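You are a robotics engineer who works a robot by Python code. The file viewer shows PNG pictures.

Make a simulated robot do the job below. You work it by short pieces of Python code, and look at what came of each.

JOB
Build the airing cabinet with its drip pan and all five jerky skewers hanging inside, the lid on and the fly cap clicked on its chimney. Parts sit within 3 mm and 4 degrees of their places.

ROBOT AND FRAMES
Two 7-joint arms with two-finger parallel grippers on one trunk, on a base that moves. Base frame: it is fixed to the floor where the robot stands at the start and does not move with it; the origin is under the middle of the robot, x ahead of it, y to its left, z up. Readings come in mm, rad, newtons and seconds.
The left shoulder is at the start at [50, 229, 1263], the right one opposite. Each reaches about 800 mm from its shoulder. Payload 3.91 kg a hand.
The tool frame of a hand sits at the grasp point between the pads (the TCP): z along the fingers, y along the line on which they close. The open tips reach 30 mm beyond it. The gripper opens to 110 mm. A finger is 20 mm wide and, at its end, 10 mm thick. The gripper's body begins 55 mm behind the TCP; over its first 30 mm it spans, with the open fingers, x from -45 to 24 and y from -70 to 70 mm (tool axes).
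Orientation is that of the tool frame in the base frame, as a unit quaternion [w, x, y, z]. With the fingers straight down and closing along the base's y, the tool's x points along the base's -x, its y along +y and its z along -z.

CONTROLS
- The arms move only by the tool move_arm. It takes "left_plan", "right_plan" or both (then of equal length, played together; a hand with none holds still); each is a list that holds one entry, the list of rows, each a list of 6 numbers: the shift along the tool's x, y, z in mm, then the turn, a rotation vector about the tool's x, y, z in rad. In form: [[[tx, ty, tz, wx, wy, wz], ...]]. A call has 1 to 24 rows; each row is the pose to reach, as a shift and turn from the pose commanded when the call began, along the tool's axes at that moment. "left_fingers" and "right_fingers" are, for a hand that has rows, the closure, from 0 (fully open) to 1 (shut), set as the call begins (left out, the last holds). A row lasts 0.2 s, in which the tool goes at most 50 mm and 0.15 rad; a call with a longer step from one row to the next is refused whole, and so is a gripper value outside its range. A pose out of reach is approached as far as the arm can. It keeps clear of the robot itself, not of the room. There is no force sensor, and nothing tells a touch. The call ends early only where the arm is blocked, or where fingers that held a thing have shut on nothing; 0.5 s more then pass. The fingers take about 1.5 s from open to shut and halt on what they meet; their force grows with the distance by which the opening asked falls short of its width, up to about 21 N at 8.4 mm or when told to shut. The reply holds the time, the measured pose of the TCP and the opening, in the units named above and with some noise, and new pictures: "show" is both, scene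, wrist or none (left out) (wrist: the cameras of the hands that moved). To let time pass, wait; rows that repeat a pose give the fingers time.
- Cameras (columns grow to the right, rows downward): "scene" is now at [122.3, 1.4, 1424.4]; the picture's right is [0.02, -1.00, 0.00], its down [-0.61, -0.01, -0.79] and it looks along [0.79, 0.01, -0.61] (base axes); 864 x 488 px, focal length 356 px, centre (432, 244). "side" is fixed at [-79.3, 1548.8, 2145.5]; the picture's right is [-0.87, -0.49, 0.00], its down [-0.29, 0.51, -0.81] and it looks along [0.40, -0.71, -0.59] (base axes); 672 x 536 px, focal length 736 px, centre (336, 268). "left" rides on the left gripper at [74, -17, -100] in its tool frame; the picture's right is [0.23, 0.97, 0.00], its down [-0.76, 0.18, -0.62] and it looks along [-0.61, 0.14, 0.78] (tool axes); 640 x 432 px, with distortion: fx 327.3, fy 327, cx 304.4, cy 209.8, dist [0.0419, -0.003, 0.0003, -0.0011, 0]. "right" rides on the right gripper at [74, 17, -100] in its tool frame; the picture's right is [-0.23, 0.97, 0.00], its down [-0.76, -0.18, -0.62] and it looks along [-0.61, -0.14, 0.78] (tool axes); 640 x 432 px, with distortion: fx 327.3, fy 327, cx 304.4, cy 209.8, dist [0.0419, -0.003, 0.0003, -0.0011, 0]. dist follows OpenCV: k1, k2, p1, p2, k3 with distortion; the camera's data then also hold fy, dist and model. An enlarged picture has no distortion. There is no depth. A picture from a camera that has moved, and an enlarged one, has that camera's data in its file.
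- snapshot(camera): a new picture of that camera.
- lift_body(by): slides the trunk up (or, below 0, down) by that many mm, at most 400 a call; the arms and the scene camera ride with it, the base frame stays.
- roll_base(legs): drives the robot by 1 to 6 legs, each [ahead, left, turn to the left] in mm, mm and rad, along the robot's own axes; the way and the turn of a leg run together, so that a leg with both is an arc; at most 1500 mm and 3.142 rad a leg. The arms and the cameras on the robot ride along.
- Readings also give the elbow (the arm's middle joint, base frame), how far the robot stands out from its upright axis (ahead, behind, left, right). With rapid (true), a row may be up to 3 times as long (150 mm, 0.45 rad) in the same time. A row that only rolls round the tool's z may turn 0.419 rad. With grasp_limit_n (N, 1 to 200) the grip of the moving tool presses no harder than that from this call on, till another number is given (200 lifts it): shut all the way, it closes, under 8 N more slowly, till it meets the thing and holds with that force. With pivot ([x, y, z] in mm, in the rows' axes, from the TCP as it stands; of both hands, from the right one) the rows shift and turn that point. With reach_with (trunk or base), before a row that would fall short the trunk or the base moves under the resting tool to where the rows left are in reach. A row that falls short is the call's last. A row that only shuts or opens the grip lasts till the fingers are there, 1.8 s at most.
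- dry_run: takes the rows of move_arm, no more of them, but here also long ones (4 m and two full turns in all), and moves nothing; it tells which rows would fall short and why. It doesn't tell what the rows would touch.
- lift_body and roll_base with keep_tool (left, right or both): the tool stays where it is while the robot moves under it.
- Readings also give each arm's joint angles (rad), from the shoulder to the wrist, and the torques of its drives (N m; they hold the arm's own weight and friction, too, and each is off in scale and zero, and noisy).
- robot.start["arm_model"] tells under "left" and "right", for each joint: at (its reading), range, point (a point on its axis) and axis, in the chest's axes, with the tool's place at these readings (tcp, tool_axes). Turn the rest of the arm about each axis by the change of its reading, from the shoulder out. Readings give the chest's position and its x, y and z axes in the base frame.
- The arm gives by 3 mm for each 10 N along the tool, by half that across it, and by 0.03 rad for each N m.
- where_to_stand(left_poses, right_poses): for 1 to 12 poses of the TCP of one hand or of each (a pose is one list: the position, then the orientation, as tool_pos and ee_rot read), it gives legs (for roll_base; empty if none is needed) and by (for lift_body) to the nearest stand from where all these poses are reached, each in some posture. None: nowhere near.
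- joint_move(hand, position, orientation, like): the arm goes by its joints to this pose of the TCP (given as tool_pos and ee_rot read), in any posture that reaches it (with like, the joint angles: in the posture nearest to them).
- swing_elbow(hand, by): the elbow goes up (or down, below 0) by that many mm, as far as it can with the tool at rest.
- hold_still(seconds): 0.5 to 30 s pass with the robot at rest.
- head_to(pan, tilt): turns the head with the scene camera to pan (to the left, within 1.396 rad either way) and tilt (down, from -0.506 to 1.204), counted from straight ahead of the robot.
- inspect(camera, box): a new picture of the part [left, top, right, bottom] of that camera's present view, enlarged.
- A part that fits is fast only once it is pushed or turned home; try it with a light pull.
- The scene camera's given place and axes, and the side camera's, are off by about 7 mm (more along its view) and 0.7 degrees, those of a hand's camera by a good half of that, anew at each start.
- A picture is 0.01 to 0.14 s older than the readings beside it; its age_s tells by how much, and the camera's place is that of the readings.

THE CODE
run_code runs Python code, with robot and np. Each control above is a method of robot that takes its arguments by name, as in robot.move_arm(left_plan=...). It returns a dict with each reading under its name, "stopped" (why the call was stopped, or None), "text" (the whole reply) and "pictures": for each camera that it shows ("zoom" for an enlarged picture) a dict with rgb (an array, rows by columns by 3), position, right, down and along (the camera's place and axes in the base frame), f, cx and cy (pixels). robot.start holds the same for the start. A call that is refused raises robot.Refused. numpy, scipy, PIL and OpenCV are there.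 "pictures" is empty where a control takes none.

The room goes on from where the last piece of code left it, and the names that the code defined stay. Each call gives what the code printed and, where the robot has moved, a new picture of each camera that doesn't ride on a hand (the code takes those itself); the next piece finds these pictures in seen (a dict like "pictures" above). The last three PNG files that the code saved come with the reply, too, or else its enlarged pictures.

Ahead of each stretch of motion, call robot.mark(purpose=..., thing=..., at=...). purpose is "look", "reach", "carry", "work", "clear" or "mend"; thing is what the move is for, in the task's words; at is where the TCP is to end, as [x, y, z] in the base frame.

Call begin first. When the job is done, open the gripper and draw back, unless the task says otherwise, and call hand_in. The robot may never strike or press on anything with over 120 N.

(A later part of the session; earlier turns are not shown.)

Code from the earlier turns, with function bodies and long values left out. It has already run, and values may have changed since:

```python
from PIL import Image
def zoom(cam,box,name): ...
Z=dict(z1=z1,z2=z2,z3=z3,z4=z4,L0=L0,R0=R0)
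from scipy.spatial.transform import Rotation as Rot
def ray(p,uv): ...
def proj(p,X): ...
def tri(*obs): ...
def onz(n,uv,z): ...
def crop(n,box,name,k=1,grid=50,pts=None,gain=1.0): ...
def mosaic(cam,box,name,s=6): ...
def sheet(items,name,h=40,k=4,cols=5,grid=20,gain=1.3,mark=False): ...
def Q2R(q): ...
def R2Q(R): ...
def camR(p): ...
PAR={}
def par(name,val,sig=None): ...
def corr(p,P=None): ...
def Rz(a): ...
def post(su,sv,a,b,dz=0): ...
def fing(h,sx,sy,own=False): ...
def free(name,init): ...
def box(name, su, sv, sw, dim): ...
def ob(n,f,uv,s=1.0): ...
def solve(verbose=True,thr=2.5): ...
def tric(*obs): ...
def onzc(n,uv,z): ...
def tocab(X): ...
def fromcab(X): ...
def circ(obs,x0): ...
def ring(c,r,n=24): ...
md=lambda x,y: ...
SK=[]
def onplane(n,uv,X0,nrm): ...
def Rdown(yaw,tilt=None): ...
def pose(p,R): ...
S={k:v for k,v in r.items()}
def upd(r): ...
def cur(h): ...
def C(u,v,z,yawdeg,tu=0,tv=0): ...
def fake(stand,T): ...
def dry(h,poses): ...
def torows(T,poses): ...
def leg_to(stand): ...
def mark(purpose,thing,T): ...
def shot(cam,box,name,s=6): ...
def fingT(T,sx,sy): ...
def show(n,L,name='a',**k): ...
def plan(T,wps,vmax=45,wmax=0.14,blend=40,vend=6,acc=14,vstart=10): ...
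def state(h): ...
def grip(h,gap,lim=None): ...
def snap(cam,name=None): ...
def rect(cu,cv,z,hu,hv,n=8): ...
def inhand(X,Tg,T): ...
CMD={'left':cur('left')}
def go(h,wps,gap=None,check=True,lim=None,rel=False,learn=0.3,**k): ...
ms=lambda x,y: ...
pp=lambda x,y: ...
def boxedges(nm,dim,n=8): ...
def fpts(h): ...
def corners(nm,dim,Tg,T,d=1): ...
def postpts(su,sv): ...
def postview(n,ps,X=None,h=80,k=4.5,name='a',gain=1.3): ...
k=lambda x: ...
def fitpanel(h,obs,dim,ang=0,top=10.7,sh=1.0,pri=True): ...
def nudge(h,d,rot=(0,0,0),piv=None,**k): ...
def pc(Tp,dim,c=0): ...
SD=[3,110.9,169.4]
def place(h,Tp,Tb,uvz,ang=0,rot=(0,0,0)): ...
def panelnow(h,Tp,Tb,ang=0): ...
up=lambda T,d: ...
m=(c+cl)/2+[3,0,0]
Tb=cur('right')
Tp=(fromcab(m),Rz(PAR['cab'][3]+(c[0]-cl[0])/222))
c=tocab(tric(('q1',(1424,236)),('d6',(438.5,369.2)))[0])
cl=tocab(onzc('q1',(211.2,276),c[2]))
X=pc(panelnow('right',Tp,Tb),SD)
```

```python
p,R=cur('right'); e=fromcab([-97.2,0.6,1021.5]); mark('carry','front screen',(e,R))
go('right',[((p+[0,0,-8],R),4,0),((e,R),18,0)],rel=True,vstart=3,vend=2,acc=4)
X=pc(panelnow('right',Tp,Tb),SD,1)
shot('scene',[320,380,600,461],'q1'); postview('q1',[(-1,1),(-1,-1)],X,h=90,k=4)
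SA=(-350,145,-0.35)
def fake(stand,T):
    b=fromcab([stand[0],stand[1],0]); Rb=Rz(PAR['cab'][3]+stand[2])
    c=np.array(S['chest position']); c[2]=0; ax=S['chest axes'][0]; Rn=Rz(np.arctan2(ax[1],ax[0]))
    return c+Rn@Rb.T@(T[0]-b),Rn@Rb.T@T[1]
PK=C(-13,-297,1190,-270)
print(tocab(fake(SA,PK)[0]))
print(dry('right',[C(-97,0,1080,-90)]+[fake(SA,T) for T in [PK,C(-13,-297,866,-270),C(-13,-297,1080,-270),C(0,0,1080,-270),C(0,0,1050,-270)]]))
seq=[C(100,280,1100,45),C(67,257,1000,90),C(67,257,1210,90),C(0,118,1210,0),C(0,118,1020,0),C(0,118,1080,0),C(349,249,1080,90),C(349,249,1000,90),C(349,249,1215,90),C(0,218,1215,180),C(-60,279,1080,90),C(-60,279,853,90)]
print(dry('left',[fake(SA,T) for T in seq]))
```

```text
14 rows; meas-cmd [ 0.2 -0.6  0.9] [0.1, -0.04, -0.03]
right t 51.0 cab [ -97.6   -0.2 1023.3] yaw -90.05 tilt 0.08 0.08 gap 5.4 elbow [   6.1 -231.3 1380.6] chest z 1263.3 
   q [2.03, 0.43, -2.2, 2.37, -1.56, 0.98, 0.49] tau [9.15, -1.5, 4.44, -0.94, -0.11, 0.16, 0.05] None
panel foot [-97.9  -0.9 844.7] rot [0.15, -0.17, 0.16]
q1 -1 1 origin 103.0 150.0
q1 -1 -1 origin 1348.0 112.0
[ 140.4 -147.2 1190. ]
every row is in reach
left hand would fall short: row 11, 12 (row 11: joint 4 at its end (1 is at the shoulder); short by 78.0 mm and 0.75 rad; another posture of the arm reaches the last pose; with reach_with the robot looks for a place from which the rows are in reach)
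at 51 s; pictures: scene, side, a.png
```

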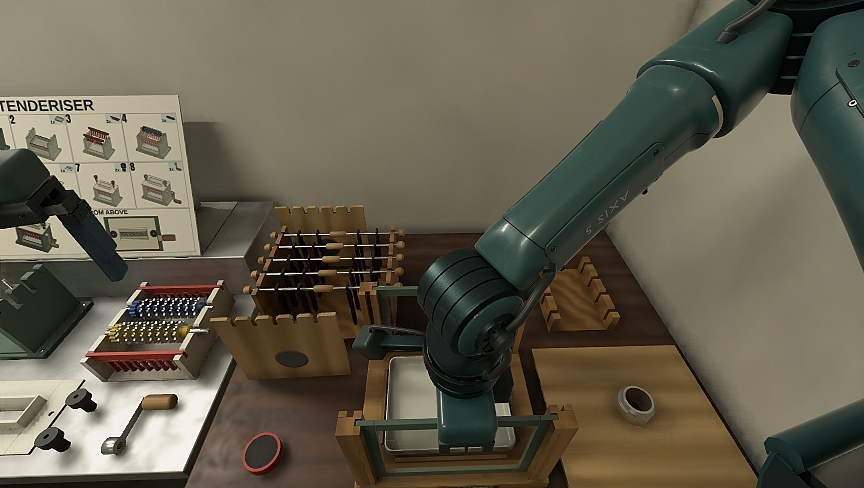

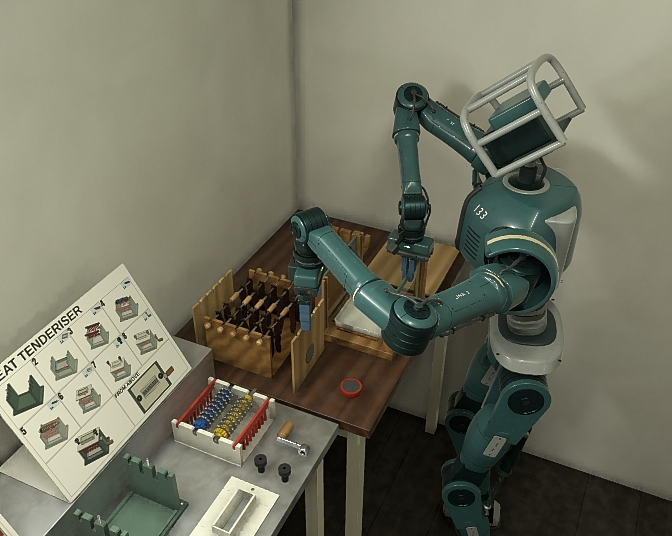

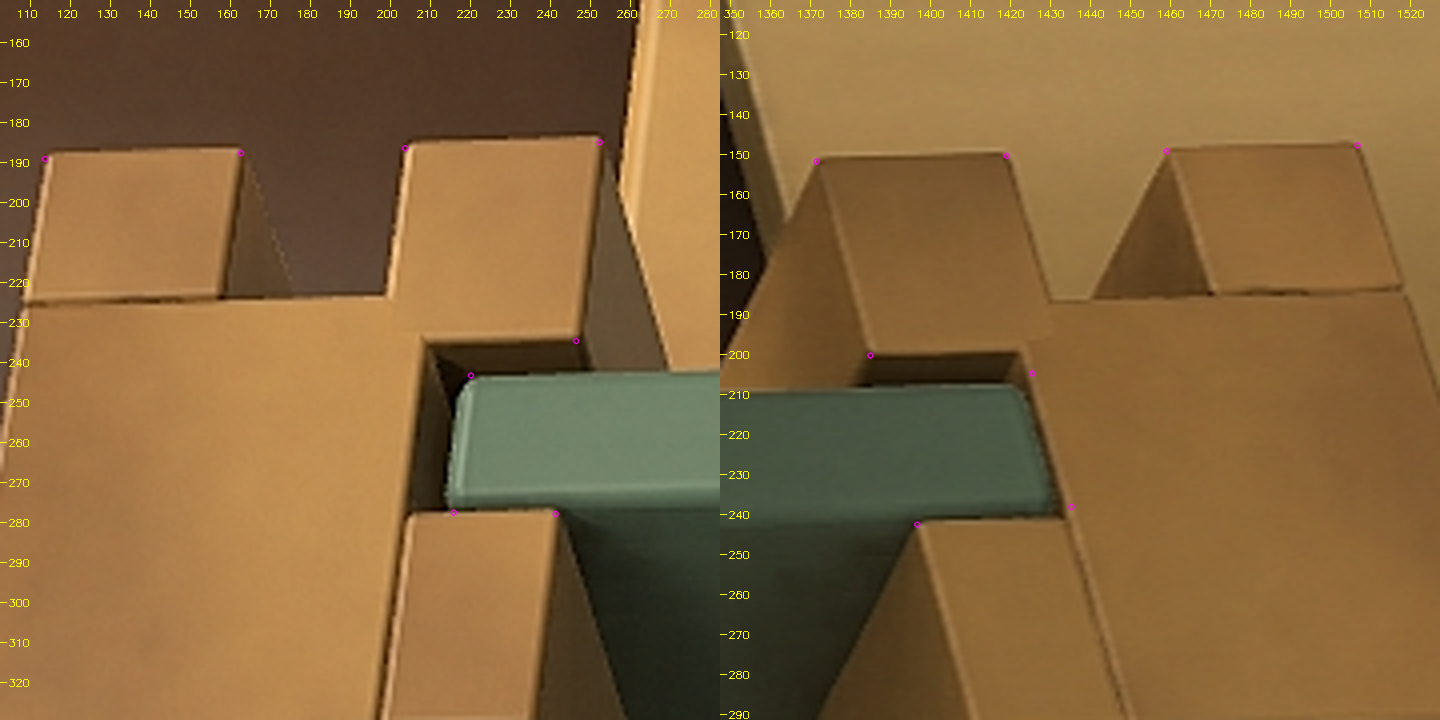

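```python
E=fake(SA,PK); mark('clear','front screen',E)
grip('right',24)
go('right',[(C(-97.5,0,1085,-90),45,28),E],vend=12)
lg=leg_to(SA); print(lg)
mark('reach','first notched wall',C(174,243,1181,0))
def chestT(): return np.array(S['chest position']),np.array(S['chest axes']).T
c0=chestT()
r=upd(robot.roll_base(legs=[lg])); print(r['text'])
r=upd(robot.head_to(pan=0.05,tilt=0.73))
c1=chestT()
for h in CMD:
    dR=Rot.from_matrix(c1[1]@c0[1].T).as_matrix(); CMD[h]=(c1[0]+dR@(CMD[h][0]-c0[0]),dR@CMD[h][1]); state(h); print(CMD[h][0]-cur(h)[0])
print(tocab(c1[0]))
snap('right','r'); crop('r',[0,0,640,432],'a',1.5,50); snap('left','l'); crop('l',[0,0,640,432],'b',1.5,50)
```

```text
right t 51.8 cab [ -98.1   -0.3 1022.2] yaw -90.05 tilt -0.08 0.08 gap 24.3 elbow [   1.6 -229.  1379.1] chest z 1263.3 
   q [2.02, 0.43, -2.21, 2.37, -1.57, 0.98, 0.5] tau [9.96, -0.67, 4.83, -0.67, -0.07, 0.15, -0.01] None
21 rows; meas-cmd [-0.5 -0.6  1.1] [0.34, -0.33, 0.06]
right t 56.3 cab [ 139.9 -147.8 1191.1] yaw 125.22 tilt 0.34 -0.33 gap 24.3 elbow [ -63.6 -370.6 1384.3] chest z 1263.4 
   q [2.26, 0.91, -2.16, 1.67, -1.17, 1.52, 1.85] tau [11.43, -5.54, 6.35, -2.78, -0.08, 0.24, -0.02] None
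[37.10379894438061, 131.0497658400431, -0.6166439926552572]
t: 62.7
left_tool_pos: [760.6, 379.7, 1180.9]
left_ee_rot: [0.0, 0.111, 0.994, 0.0]
left_finger_gap: 110.0
left_joint angles: [1.789, 0.949, -1.518, 1.731, -1.405, 1.775, -2.339]
left_joint torques: [11.13, -0.95, 5.84, -0.66, 0.01, 0.04, 0.02]
left_elbow: [594.8, 622.4, 1306.1]
right_tool_pos: [642.4, -180.3, 1189.0]
right_ee_rot: [-0.003, 0.753, -0.659, 0.003]
right_finger_gap: 24.3
right_joint angles: [2.265, 0.908, -2.157, 1.672, -1.171, 1.518, 1.847]
right_joint torques: [11.4, -4.84, 6.4, -2.68, -0.1, 0.18, -0.04]
right_elbow: [357.5, -285.4, 1386.0]
trunk travel left (down, up): [-483.0, 20.0]
robot x, y, heading: [253.0, 215.6, -0.22]
stands out: [529.0, 295.0, 533.0, 536.0]
chest position: [252.5, 214.5, 1262.8]
chest axes: [[0.9754, -0.2205, 0.0], [0.2205, 0.9754, 0.0], [0.0, 0.0, 1.0]]
head pan, tilt: [-0.3, 0.702]
stopped in leg 1: the robot was blocked (the scanner: something stands in the base's way); the commanded pose is now the measured one
left t 63.9 cab [ 166.5  256.7 1180.9] yaw -17.58 tilt 0.00 0.00 gap 110.0 elbow [  21.7  512.5 1306.1] chest z 1262.8 
   q [1.79, 0.95, -1.52, 1.73, -1.4, 1.78, -2.34] tau [11.07, -1.02, 5.45, -0.86, 0.09, 0.07, -0.01] None
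[ 1.2 -0.5 -0.2]
right t 63.9 cab [   1.5 -291.4 1189. ] yaw 92.78 tilt -0.01 -0.49 gap 24.3 elbow [-291.2 -372.1 1386. ] chest z 1262.8 
   q [2.26, 0.91, -2.16, 1.67, -1.17, 1.52, 1.85] tau [11.35, -4.73, 6.44, -2.56, -0.1, 0.19, 0.01] None
[ 0.3 -0.8  0.8]
[-353.8  134.9 1262.8]
at 64 s; pictures: scene, side, a.png, b.png
```

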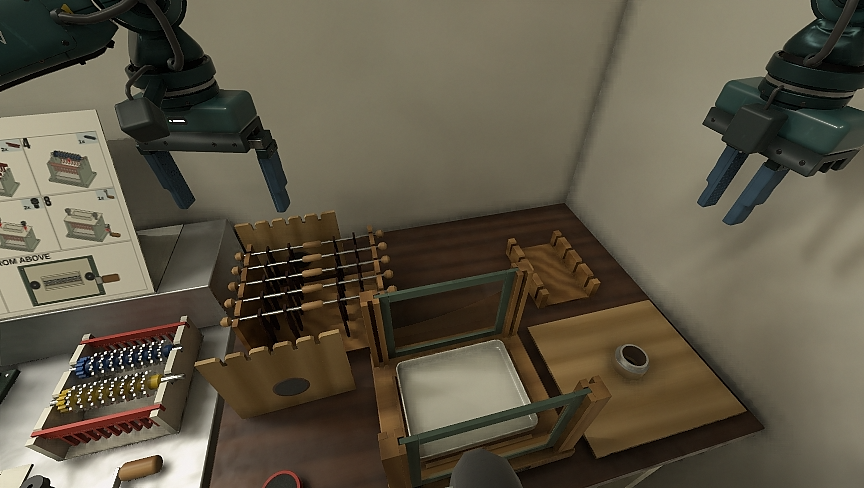

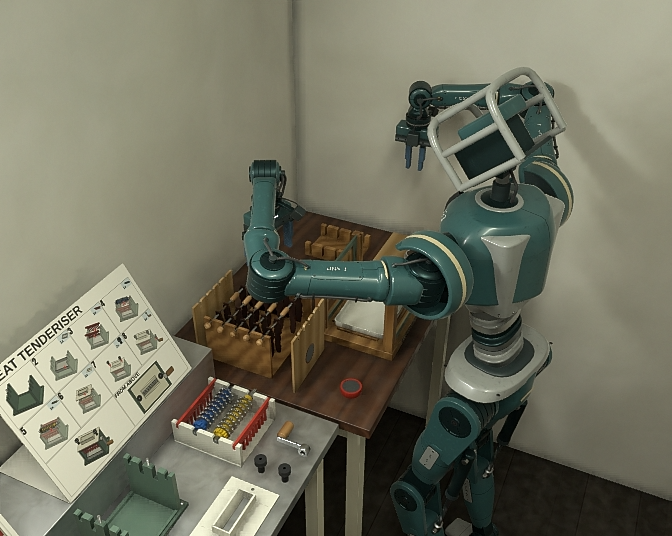

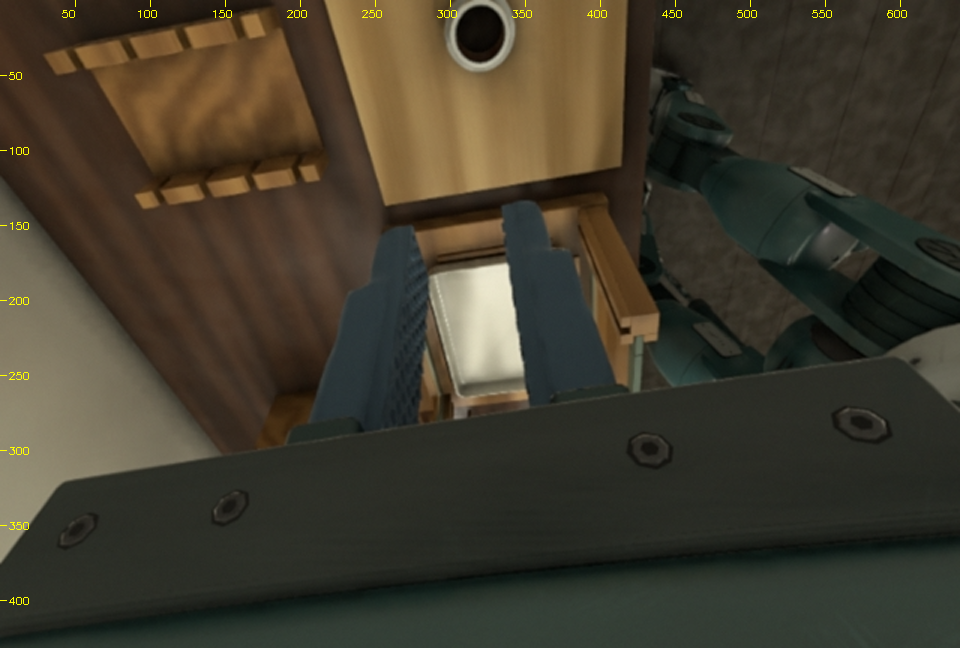

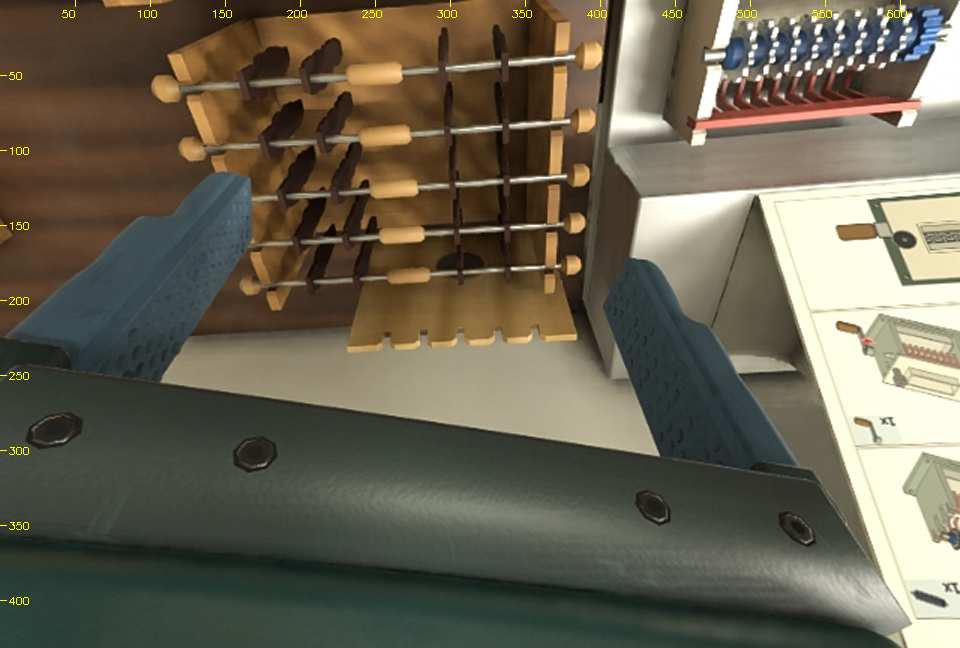

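```python
for h in CMD: CMD[h]=cur(h)
shot('scene',[185,200,625,480],'A1'); shot('left',[90,20,410,250],'A2',s=3)
L=[('FL',post(-1,1,0,0)),('FL',post(-1,1,26,26)),('BL',post(1,1,0,0)),('BL',post(1,1,26,26)),('BR',post(1,-1,0,0)),('BR',post(1,-1,26,26)),('FR',post(-1,-1,0,0)),('FR',post(-1,-1,26,26)),
('w1',box('w1',-1,1,0,'wd')),('w1',box('w1',-1,-1,0,'wd')),('w2',box('w2',-1,1,0,'wd')),('w2',box('w2',-1,-1,0,'wd')),('lid',box('lid',1,1,0,'lidd'))]
show('A1',L,h=32,k=5,grid=10)
L2=[L[10],L[11]]+[('sk',k(x)) for x in SK]
show('A2',L2,'b',h=64,k=3,grid=20,cols=4)
seq=[C(100,257,1100,45),C(67,257,1000,90),C(67,257,1215,90),C(0,118,1215,0),C(0,118,1020,0),C(0,118,1080,0),C(349,249,1080,90),C(349,249,1000,90),C(349,249,1215,90),C(0,0,1215,180),C(0,-118,1215,180),C(0,-118,1020,180),C(309,210,1080,90),C(309,210,968,90),C(309,210,1160,90),C(60,0,1160,90),C(60,0,1020,90),C(-60,0,1160,90),C(-60,0,1020,90),C(0,0,1080,90),C(20,280,1080,90),C(-60,279,920,90),C(-60,279,853,90)]
print(dry('left',seq))
```

```text
[(0, [1178.4, 1564.0]), (1, [1302.2, 1364.9]), (2, [1044.7, 556.9]), (3, [1166.6, 618.7]), (4, [2049.7, 364.6]), (5, [1999.9, 453.2]), (6, [2563.8, 1177.7]), (7, [2367.2, 1083.0]), (8, [56.2, 998.1]), (9, [923.0, 794.8]), (10, [296.6, 161.5]), (11, [897.2, 71.8]), (12, [2055.3, 764.8])]
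[(0, [886.9, 611.2]), (1, [419.7, 638.3]), (2, [478.4, 83.7]), (3, [499.1, 206.9]), (4, [516.4, 314.2]), (5, [531.6, 408.0]), (6, [544.9, 490.3])]
Traceback (most recent call last):
  File "code42", line 10, in <module>
    print(dry('left',seq))
          ~~~^^^^^^^^^^^^
  File "code16", line 19, in dry
    return robot.dry_run(**{h+'_plan':[torows(cur(h),poses)]})['text']
           ~~~~~~~~~~~~~^^^^^^^^^^^^^^^^^^^^^^^^^^^^^^^^^^^^^^
Refused: row 21 goes too far
at 64 s; pictures: scene, side, a.png, b.png
```

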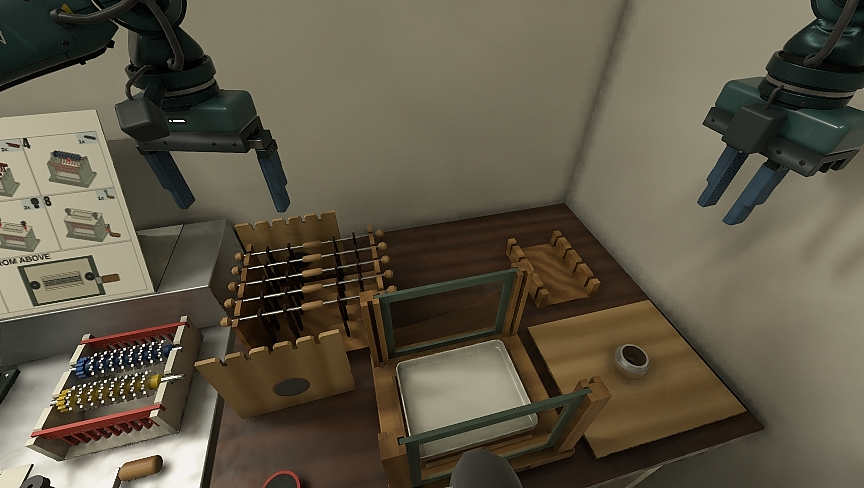

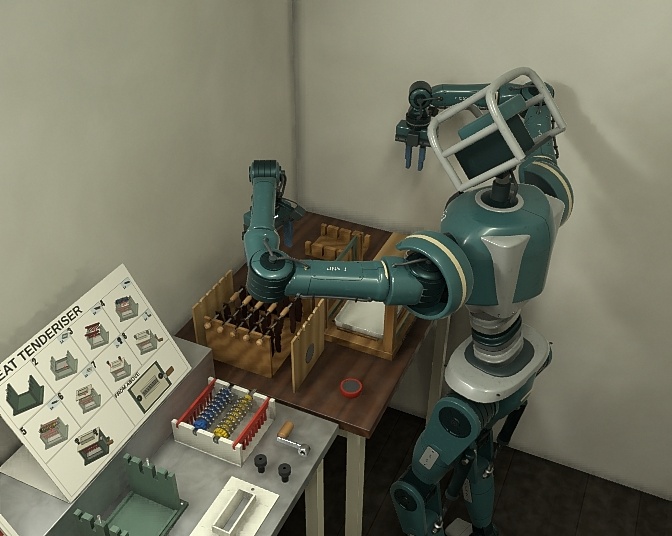

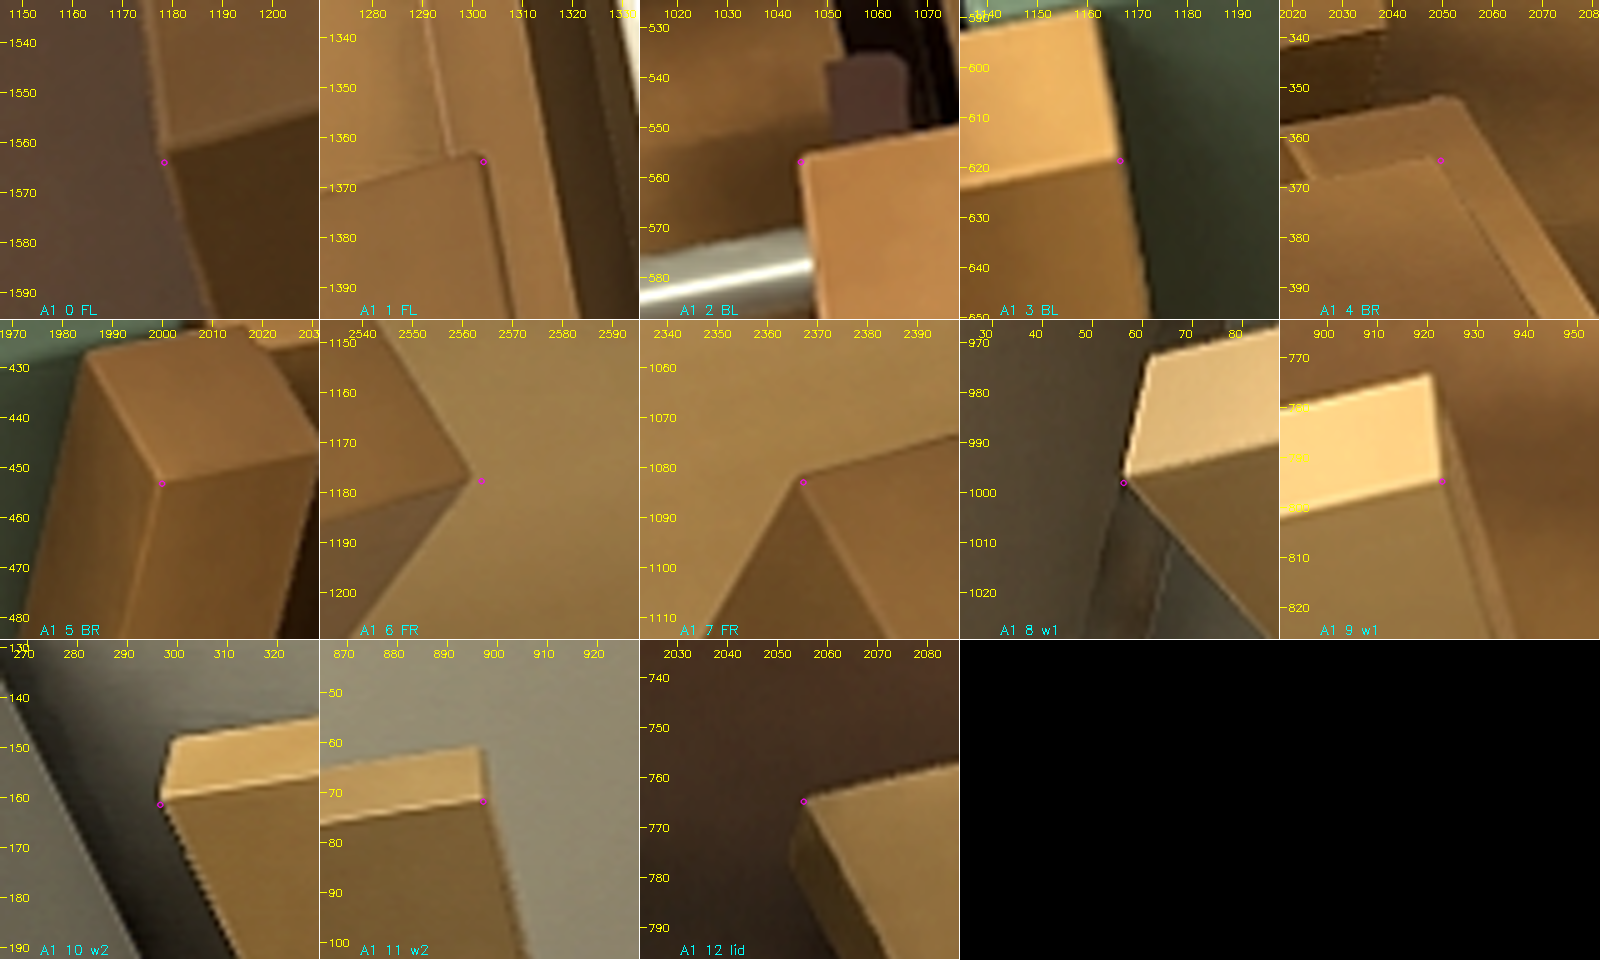

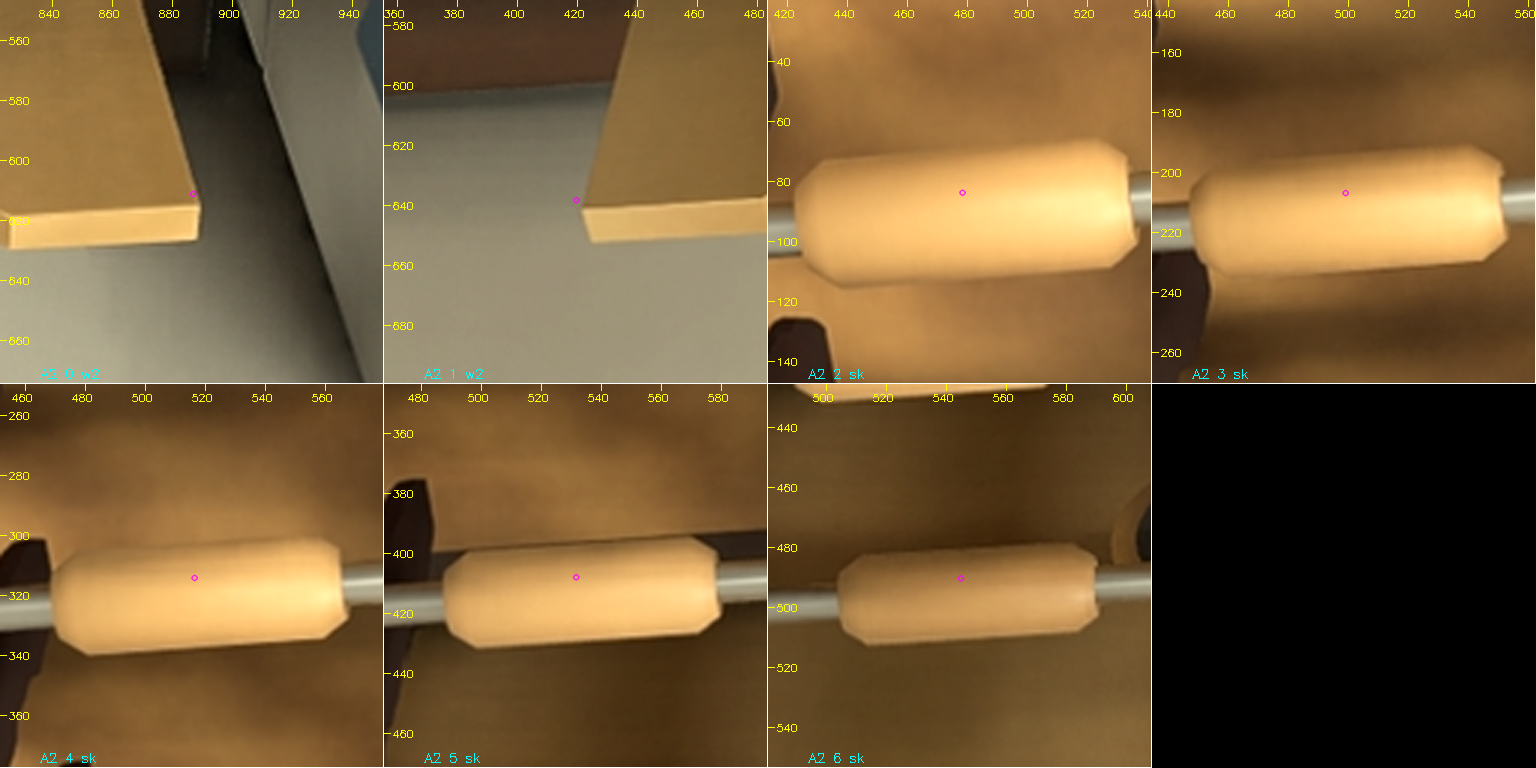

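```python
pk={0:(1178,1561.5),1:(1301.5,1362.5),2:(1044,555.7),3:(1166.3,618.3),4:(2048.5,363.5),5:(2000,453),6:(2562,1177.5),7:(2366,1082),8:(56.3,997),9:(923,794.3),10:(297,160.7),11:(897.3,71.3),12:(2055,764.3)}
for i,uv in pk.items(): ob('A1',L[i][1],uv)
ob('A2',L[10][1],(889.3,613.7)); ob('A2',L[11][1],(421.7,641))
ms=lambda x,y:(620+x/1.8,30+y/1.8); md=lambda x,y:(100+x/2,520+y/2)
for i,(a,b,c) in enumerate([((759,664),(1055,604),(479.3,90.7)),((801,560),(902,558),(500,213)),((841,463),(751,511),(518,320)),((879,373),(602,466),(533.5,413)),((914,289),(456,421),(547,495.5))]):
    f=free('sk%d'%i,SK[i]); ob('MS',f,ms(*a)); ob('MD',f,md(*b)); ob('A2',f,c)
solve(['cab','cabd','gr','wd','cam_left','cam_scene','shot_A1','shot_A2'])
for n in ['w1','w2','lid']: print(n,tocab(PAR[n][:3]),np.degrees(PAR[n][3]-PAR['cab'][3]))
for i in range(5): print(tocab(PAR['sk%d'%i]))
print(dry('left',seq[:12])); print(dry('left',seq[:1]+seq[12:]))
```

```text
A1 rms 0.39 []
A2 rms 0.42 []
B1 rms 0.50 []
MD rms 0.29 []
ML rms 0.26 []
MR rms 0.28 []
MS rms 0.57 [([311.0, 503.0], [0.4, -4.1])]
lp rms 0.35 []
cam_scene [-0.0121, -0.0074, -0.0044, -6.7252, 1.9045, 6.0968] +- [0.0012, 0.0012, 0.0011, 0.4899, 0.5298, 0.6323]
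cam_left [-0.0001, 0.0003, 0.0027, 3.9881, -1.1329, 0.3739] +- [0.0017, 0.0016, 0.0015, 0.5169, 0.5552, 0.6714]
cab [616.5086, 109.8824, 1013.726, 0.0843] +- [0.4448, 0.2829, 0.5433, 0.001]
cabd [110.8441, 130.812, 25.723] +- [0.1584, 0.1619, 0.0569]
gr [9.0745, 16.6916] +- [0.1013, 0.1091]
wd [2.9418, 90.9779, 168.7234] +- [0.1101, 0.1462, 0.7804]
shot_A1 [-0.0001, -0.0001, -0.0002, 0.0505, 0.0044, -0.1205] +- [0.001, 0.0009, 0.0009, 0.3202, 0.3235, 0.2807]
shot_A2 [0.001, -0.0005, 0.0012, 0.0352, -0.2135, -0.0452] +- [0.0013, 0.0013, 0.0013, 0.3678, 0.3716, 0.3678]
w1 [ 67.7 257.3 989.9] 1.7426158581124194
w2 [349.5 249.2 990. ] -0.0006234139077658674
lid [ -13.2 -298.1  833.5] -0.007809268631303067
[159.9 210.1 947.6]
[197.3 210.2 947.7]
[234.8 210.2 947.8]
[272.4 210.1 947.7]
[309.8 210.  947.7]
every row is in reach
every row is in reach
at 64 s; pictures: scene, side
```

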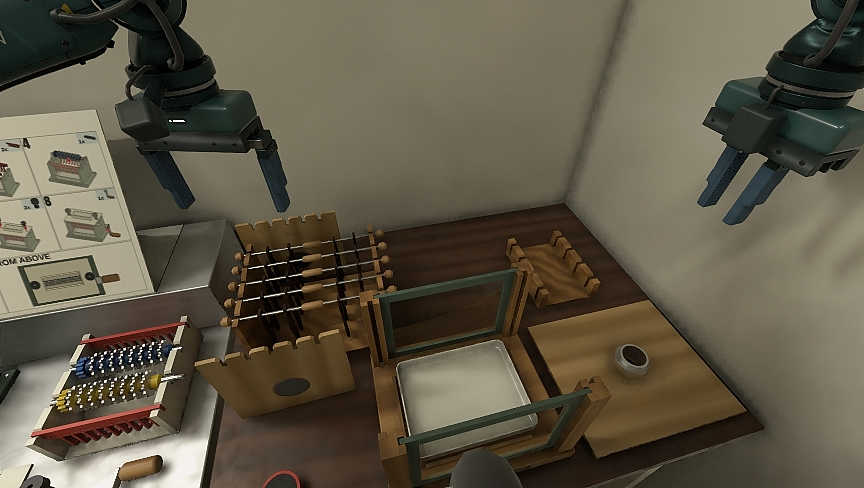

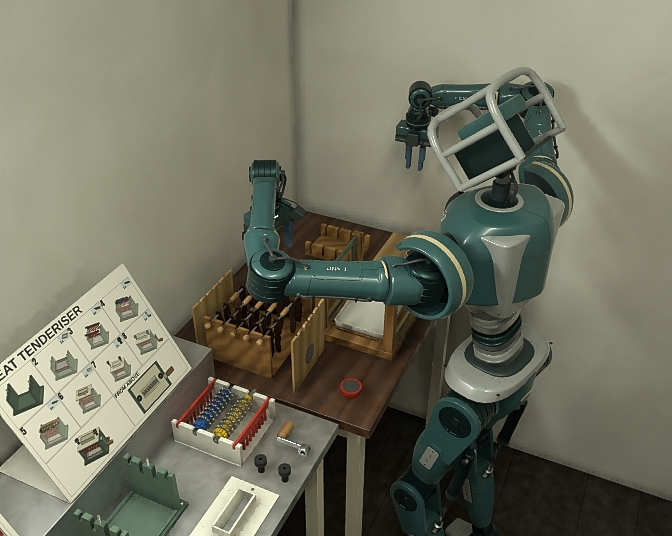

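```python
WD=[3,91,169]
w=tocab(PAR['w1'][:3]); ya=90+np.degrees(PAR['w1'][3]-PAR['cab'][3])
G=C(w[0],w[1],984,ya); mark('reach','first notched wall',G)
go('left',[(up(G,85),45,35),(up(G,10),25,0),(G,5,0)],gap=26,vend=2)
grip('left',0); Tg=cur('left')
dR=Tg[1]@G[1].T; l=G[1].T@(PAR['w1'][:3]-[0,0,169]-Tg[0]); l[1]=0
Tp=(Tg[0]+Tg[1]@l,dR@Rz(PAR['w1'][3])); Tb=Tg
assert 3<S['left_finger_gap']<8
ANG=-np.pi/2
F=place('left',Tp,Tb,[0,117.9,1018.5],ANG); mark('carry','first notched wall',place('left',Tp,Tb,[0,117.9,843],ANG))
go('left',[(up(CMD['left'],225),45,25),(up(F,28),45,15),(up(F,9),20,0),(F,3.5,0)],vstart=6,vend=1.5)
X=pc(panelnow('left',Tp,Tb,ANG),WD)
shot('scene',[320,265,464,470],'q1'); shot('left',[150,0,470,280],'h5',s=2)
postview('q1',[(-1,1),(1,1)],X,h=100,k=3.6); crop('h5',[0,0,1400,900],'b',1.4,50,gain=1.1)
print(proj(corr('q1'),X))
```

```text
21 rows; meas-cmd [-1.3  0.2  0.1] [0.16, -0.0, -0.09]
left t 68.3 cab [ 66.4 257.4 984.1] yaw 91.66 tilt 0.16 -0.00 gap 25.6 elbow [  -0.5  540.3 1241.3] chest z 1262.5 
   q [1.47, 1.07, -1.77, 2.14, -1.77, 1.36, -0.15] tau [8.98, 1.0, 4.96, 0.74, -0.05, -0.03, -0.05] None
left t 69.1 cab [ 66.4 257.4 984.1] yaw 92.14 tilt 0.16 -0.00 gap 5.9 elbow [  -0.5  540.3 1241.3] chest z 1262.5 
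   q [1.47, 1.07, -1.77, 2.14, -1.77, 1.36, -0.14] tau [9.12, 1.62, 5.18, 1.29, 0.06, 0.02, 0.04] None
22 rows; meas-cmd [ 0.1  0.6 -0.3] [-0.34, 0.13, 0.44]
left t 73.8 cab [   0.3  118.5 1181.4] yaw 0.44 tilt -0.34 0.13 gap 5.9 elbow [  62.3  408.1 1314.6] chest z 1262.7 
   q [1.75, 0.59, -1.39, 2.08, -1.29, 1.74, -1.3] tau [10.91, -0.09, 5.4, -2.01, 0.02, -0.04, 0.03] None
panel foot [  -0.3  117.5 1018.2] rot [-0.34, 0.13, 0.44]
q1 -1 1 origin 347.0 944.0
q1 1 1 origin 210.0 103.0
[[ 281.8  210.3]
 [ 412.1 1021.5]
 [ 307.5  205. ]
 [ 446.6 1011.9]]
at 74 s; pictures: scene, side, a.png, b.png
```

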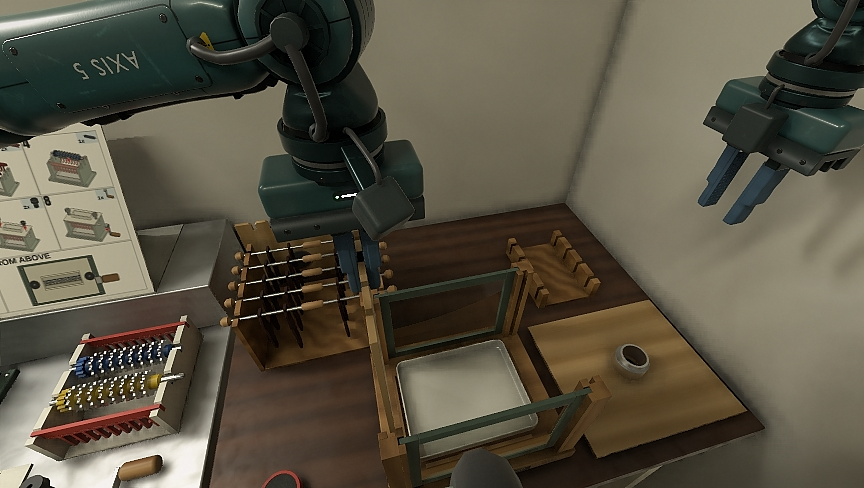

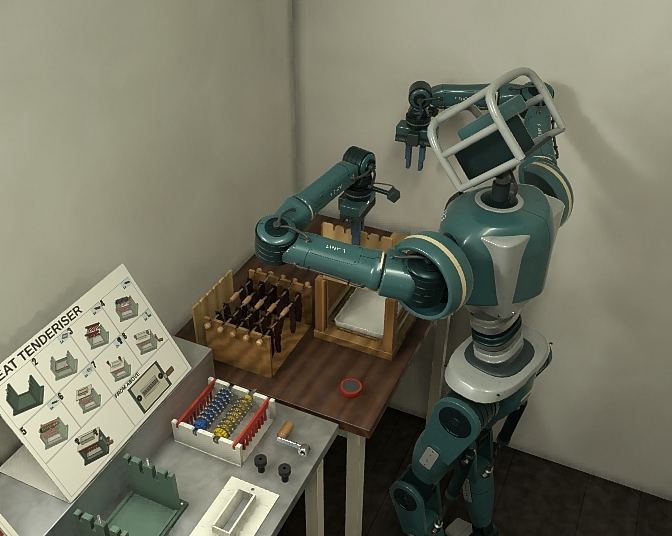

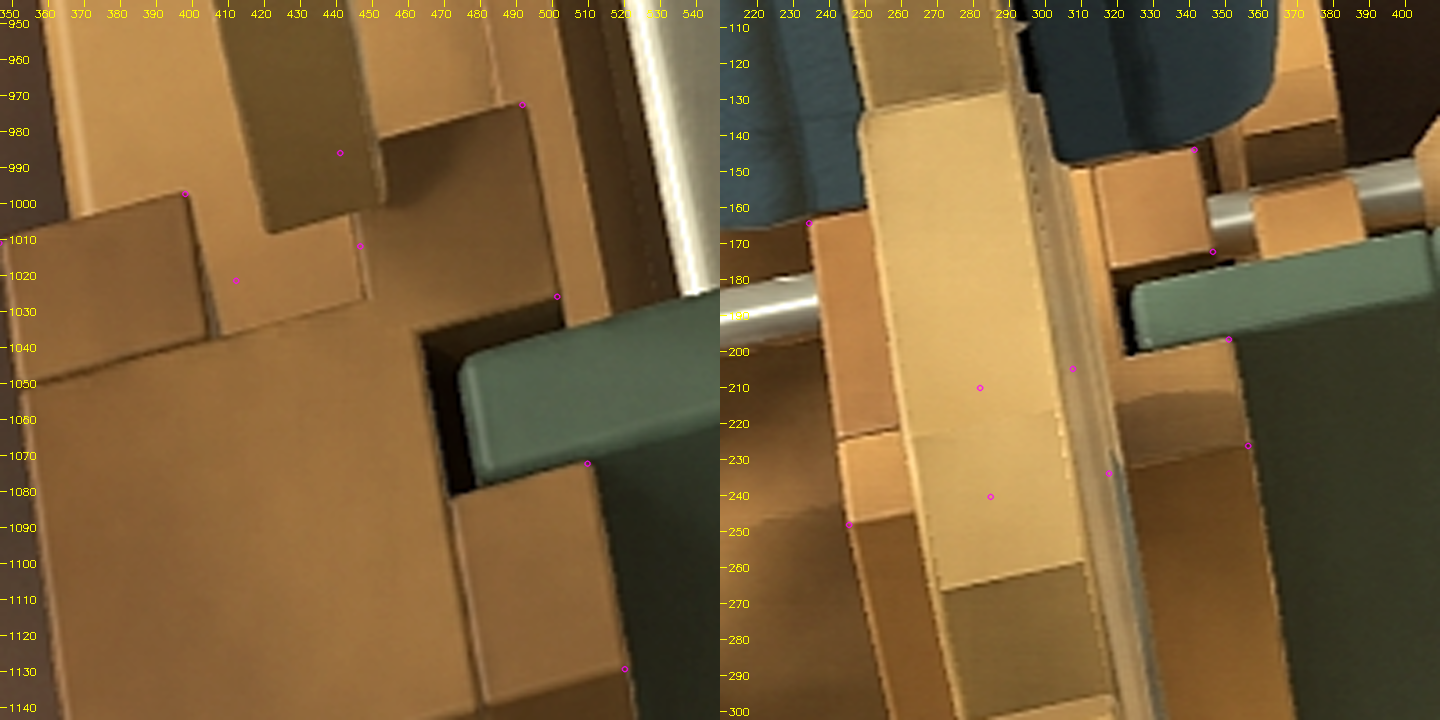

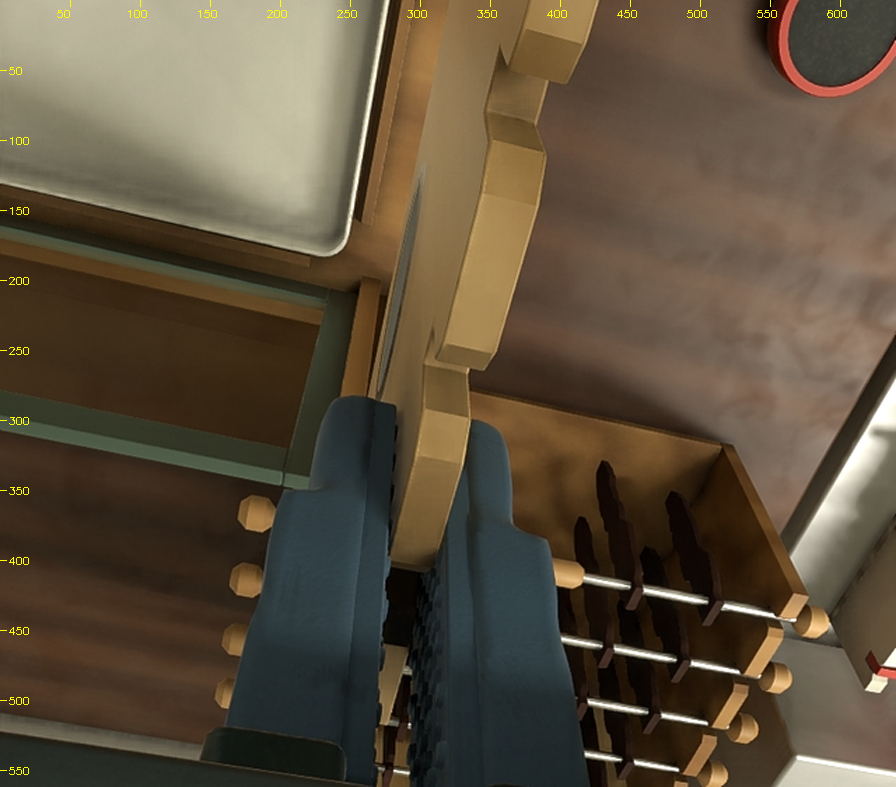

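```python
Xt=pc(panelnow('left',Tp,Tb,ANG),WD,1)
shot('side',[305,205,417,294],'d6'); Z['d6']['shot']='side0'
it=[('q1',proj(corr('q1'),Xt[1])[0]),('q1',proj(corr('q1'),X[3])[0]),('d6',proj(corr('d6'),Xt[0])[0]),('d6',proj(corr('d6'),Xt[1])[0]),('A1',proj(corr('A1'),box('w1',-1,-1,1,'wd')(PAR))[0]),('B1',proj(corr('B1'),box('w1',-1,-1,1,'wd')(PAR))[0])]
print(it); sheet(it,'a',h=70,k=3.6,cols=3,grid=20,mark=True)
crop('d6',[0,0,672,536],'b',1.6,50,pts=proj(corr('d6'),np.vstack([X,Xt])))
```

```text
panel foot [  -0.3  117.5 1018.2] rot [-0.34, 0.13, 0.44]
[('q1', array([283. , 487.1])), ('q1', array([ 446.6, 1011.9])), ('d6', array([106.3, 109.5])), ('d6', array([523.2, 211.6])), ('A1', array([1029.3, 1132.1])), ('B1', array([ 912.6, 1074.7]))]
at 74 s; pictures: a.png, b.png
```

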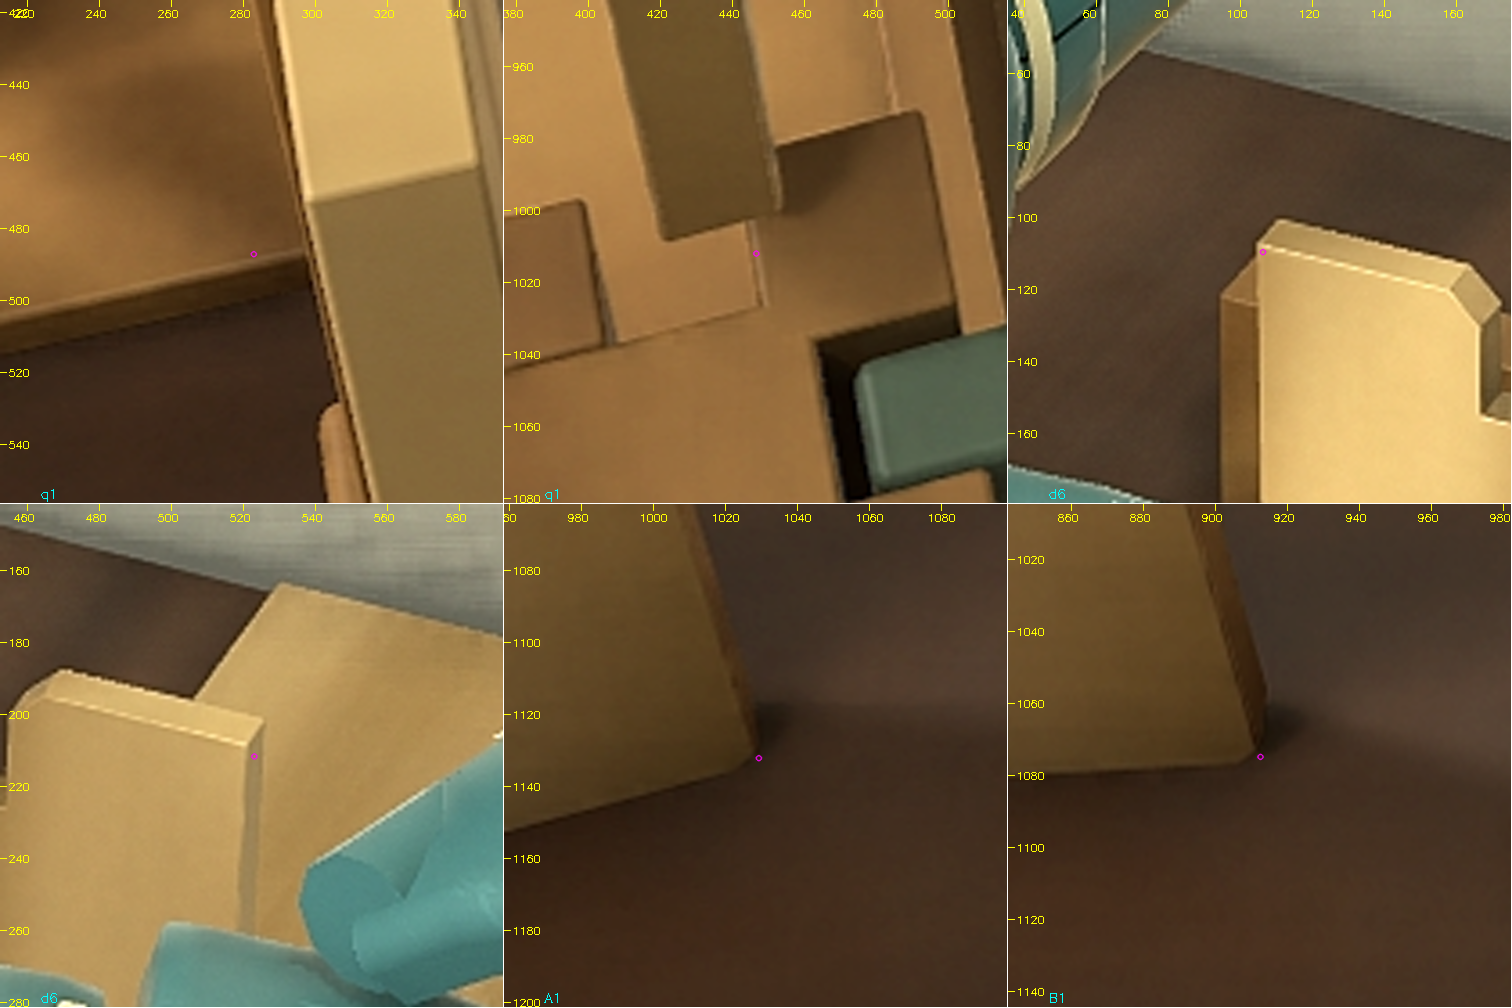

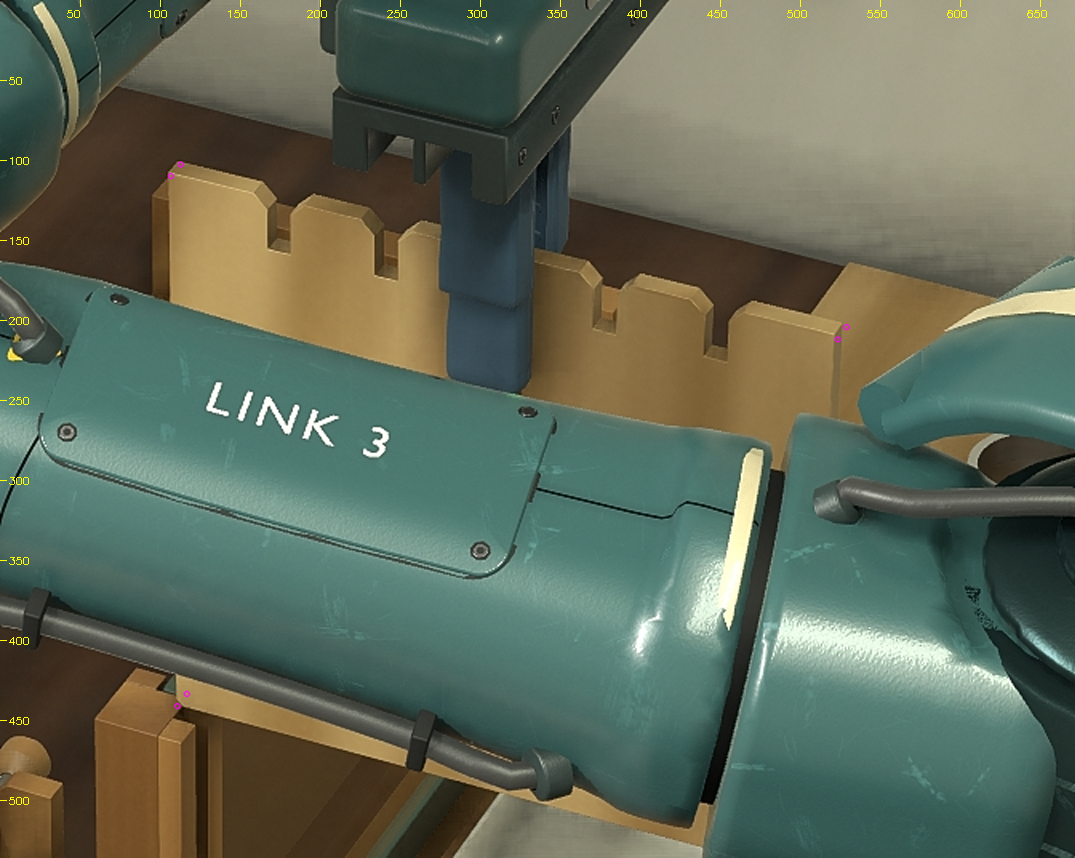

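```python
ch=2/169
Tp=fitpanel('left',[('q1',(-1,-1,ch),(421,1009.5)),('q1',(1,-1,ch),(454.3,1000.3)),('q1',(-1,-1,1),(298.5,474)),('q1',(1,-1,1),(345.3,462.7)),('d6',(-1,1,1),(104.7,107.3)),('d6',(-1,-1,1),(520.5,209)),('d6',(1,-1,1),(526,201.3)),('d6',(1,1,1),(111,100.3))],WD,ang=ANG,top=-6,sh=0.5)
Tb=cur('left'); m=tocab(Tp[0]); rv=np.degrees(Rot.from_matrix(Rz(-PAR['cab'][3])@Tp[1]@Rz(-ANG)).as_rotvec())
nudge('left',[-m[0],117.93-m[1],1015.8-m[2]],[0,0,-rv[2]],vend=1.0,vstart=1.0,acc=0.3)
def wallcheck():
    T=panelnow('left',Tp,Tb,ANG); X=pc(T,WD,ch); Xt=pc(T,WD,1)
    shot('scene',[320,320,464,470],'q1'); shot('side',[305,205,417,294],'d6'); Z['d6']['shot']='side0'
    a=postview('q1',[(-1,1)],X,h=90,k=4,name=None); b=postview('d6',[(1,1)],X,h=45,k=8,name=None); Image.fromarray(np.hstack([a,b])).save('a.png')
    it=[('q1',proj(corr('q1'),Xt[1])[0]),('d6',proj(corr('d6'),Xt[0])[0]),('d6',proj(corr('d6'),Xt[1])[0])]
    print(proj(corr('q1'),X[[1,3]]),it); sheet(it,'b',h=30,k=7,cols=3,grid=10,mark=True)
wallcheck()
```

```text
bottom [0.7, 116.05, 1017.54] +- [0.25, 0.26, 0.51] rot [-0.33, 0.26, 0.58] H,W [169.37, 91.02] 
res [-0.7 -0.1  0.4 -0.5 -2.   0.1  1.4 -0.1 -0.1  0.9  1.  -0.3  0.9 -0.3 -0.2  0.7  0.7  0.1 -3.1  0.5  0.6 -0. ]
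3 rows; meas-cmd [-0.7 -0.7 -0.5] [-0.12, 0.08, 0.2]
left t 74.7 cab [  -1.2  119.2 1179.4] yaw -0.24 tilt -0.22 0.12 gap 5.9 elbow [  60.   409.2 1314.9] chest z 1262.7 
   q [1.75, 0.6, -1.39, 2.09, -1.29, 1.74, -1.31] tau [10.3, 0.93, 5.71, -0.91, 0.14, 0.07, 0.0] None
panel foot [  -0.7  117.1 1015.5] rot [-0.21, 0.26, -0.1]
q1 -1 1 origin 357.0 624.0
d6 1 1 origin 63.0 393.0
[[409.8 695. ]
 [444.4 685.8]] [('q1', array([284.8, 167.9])), ('d6', array([108.2, 113.4])), ('d6', array([522.9, 216.8]))]
at 75 s; pictures: scene, side, a.png, b.png
```

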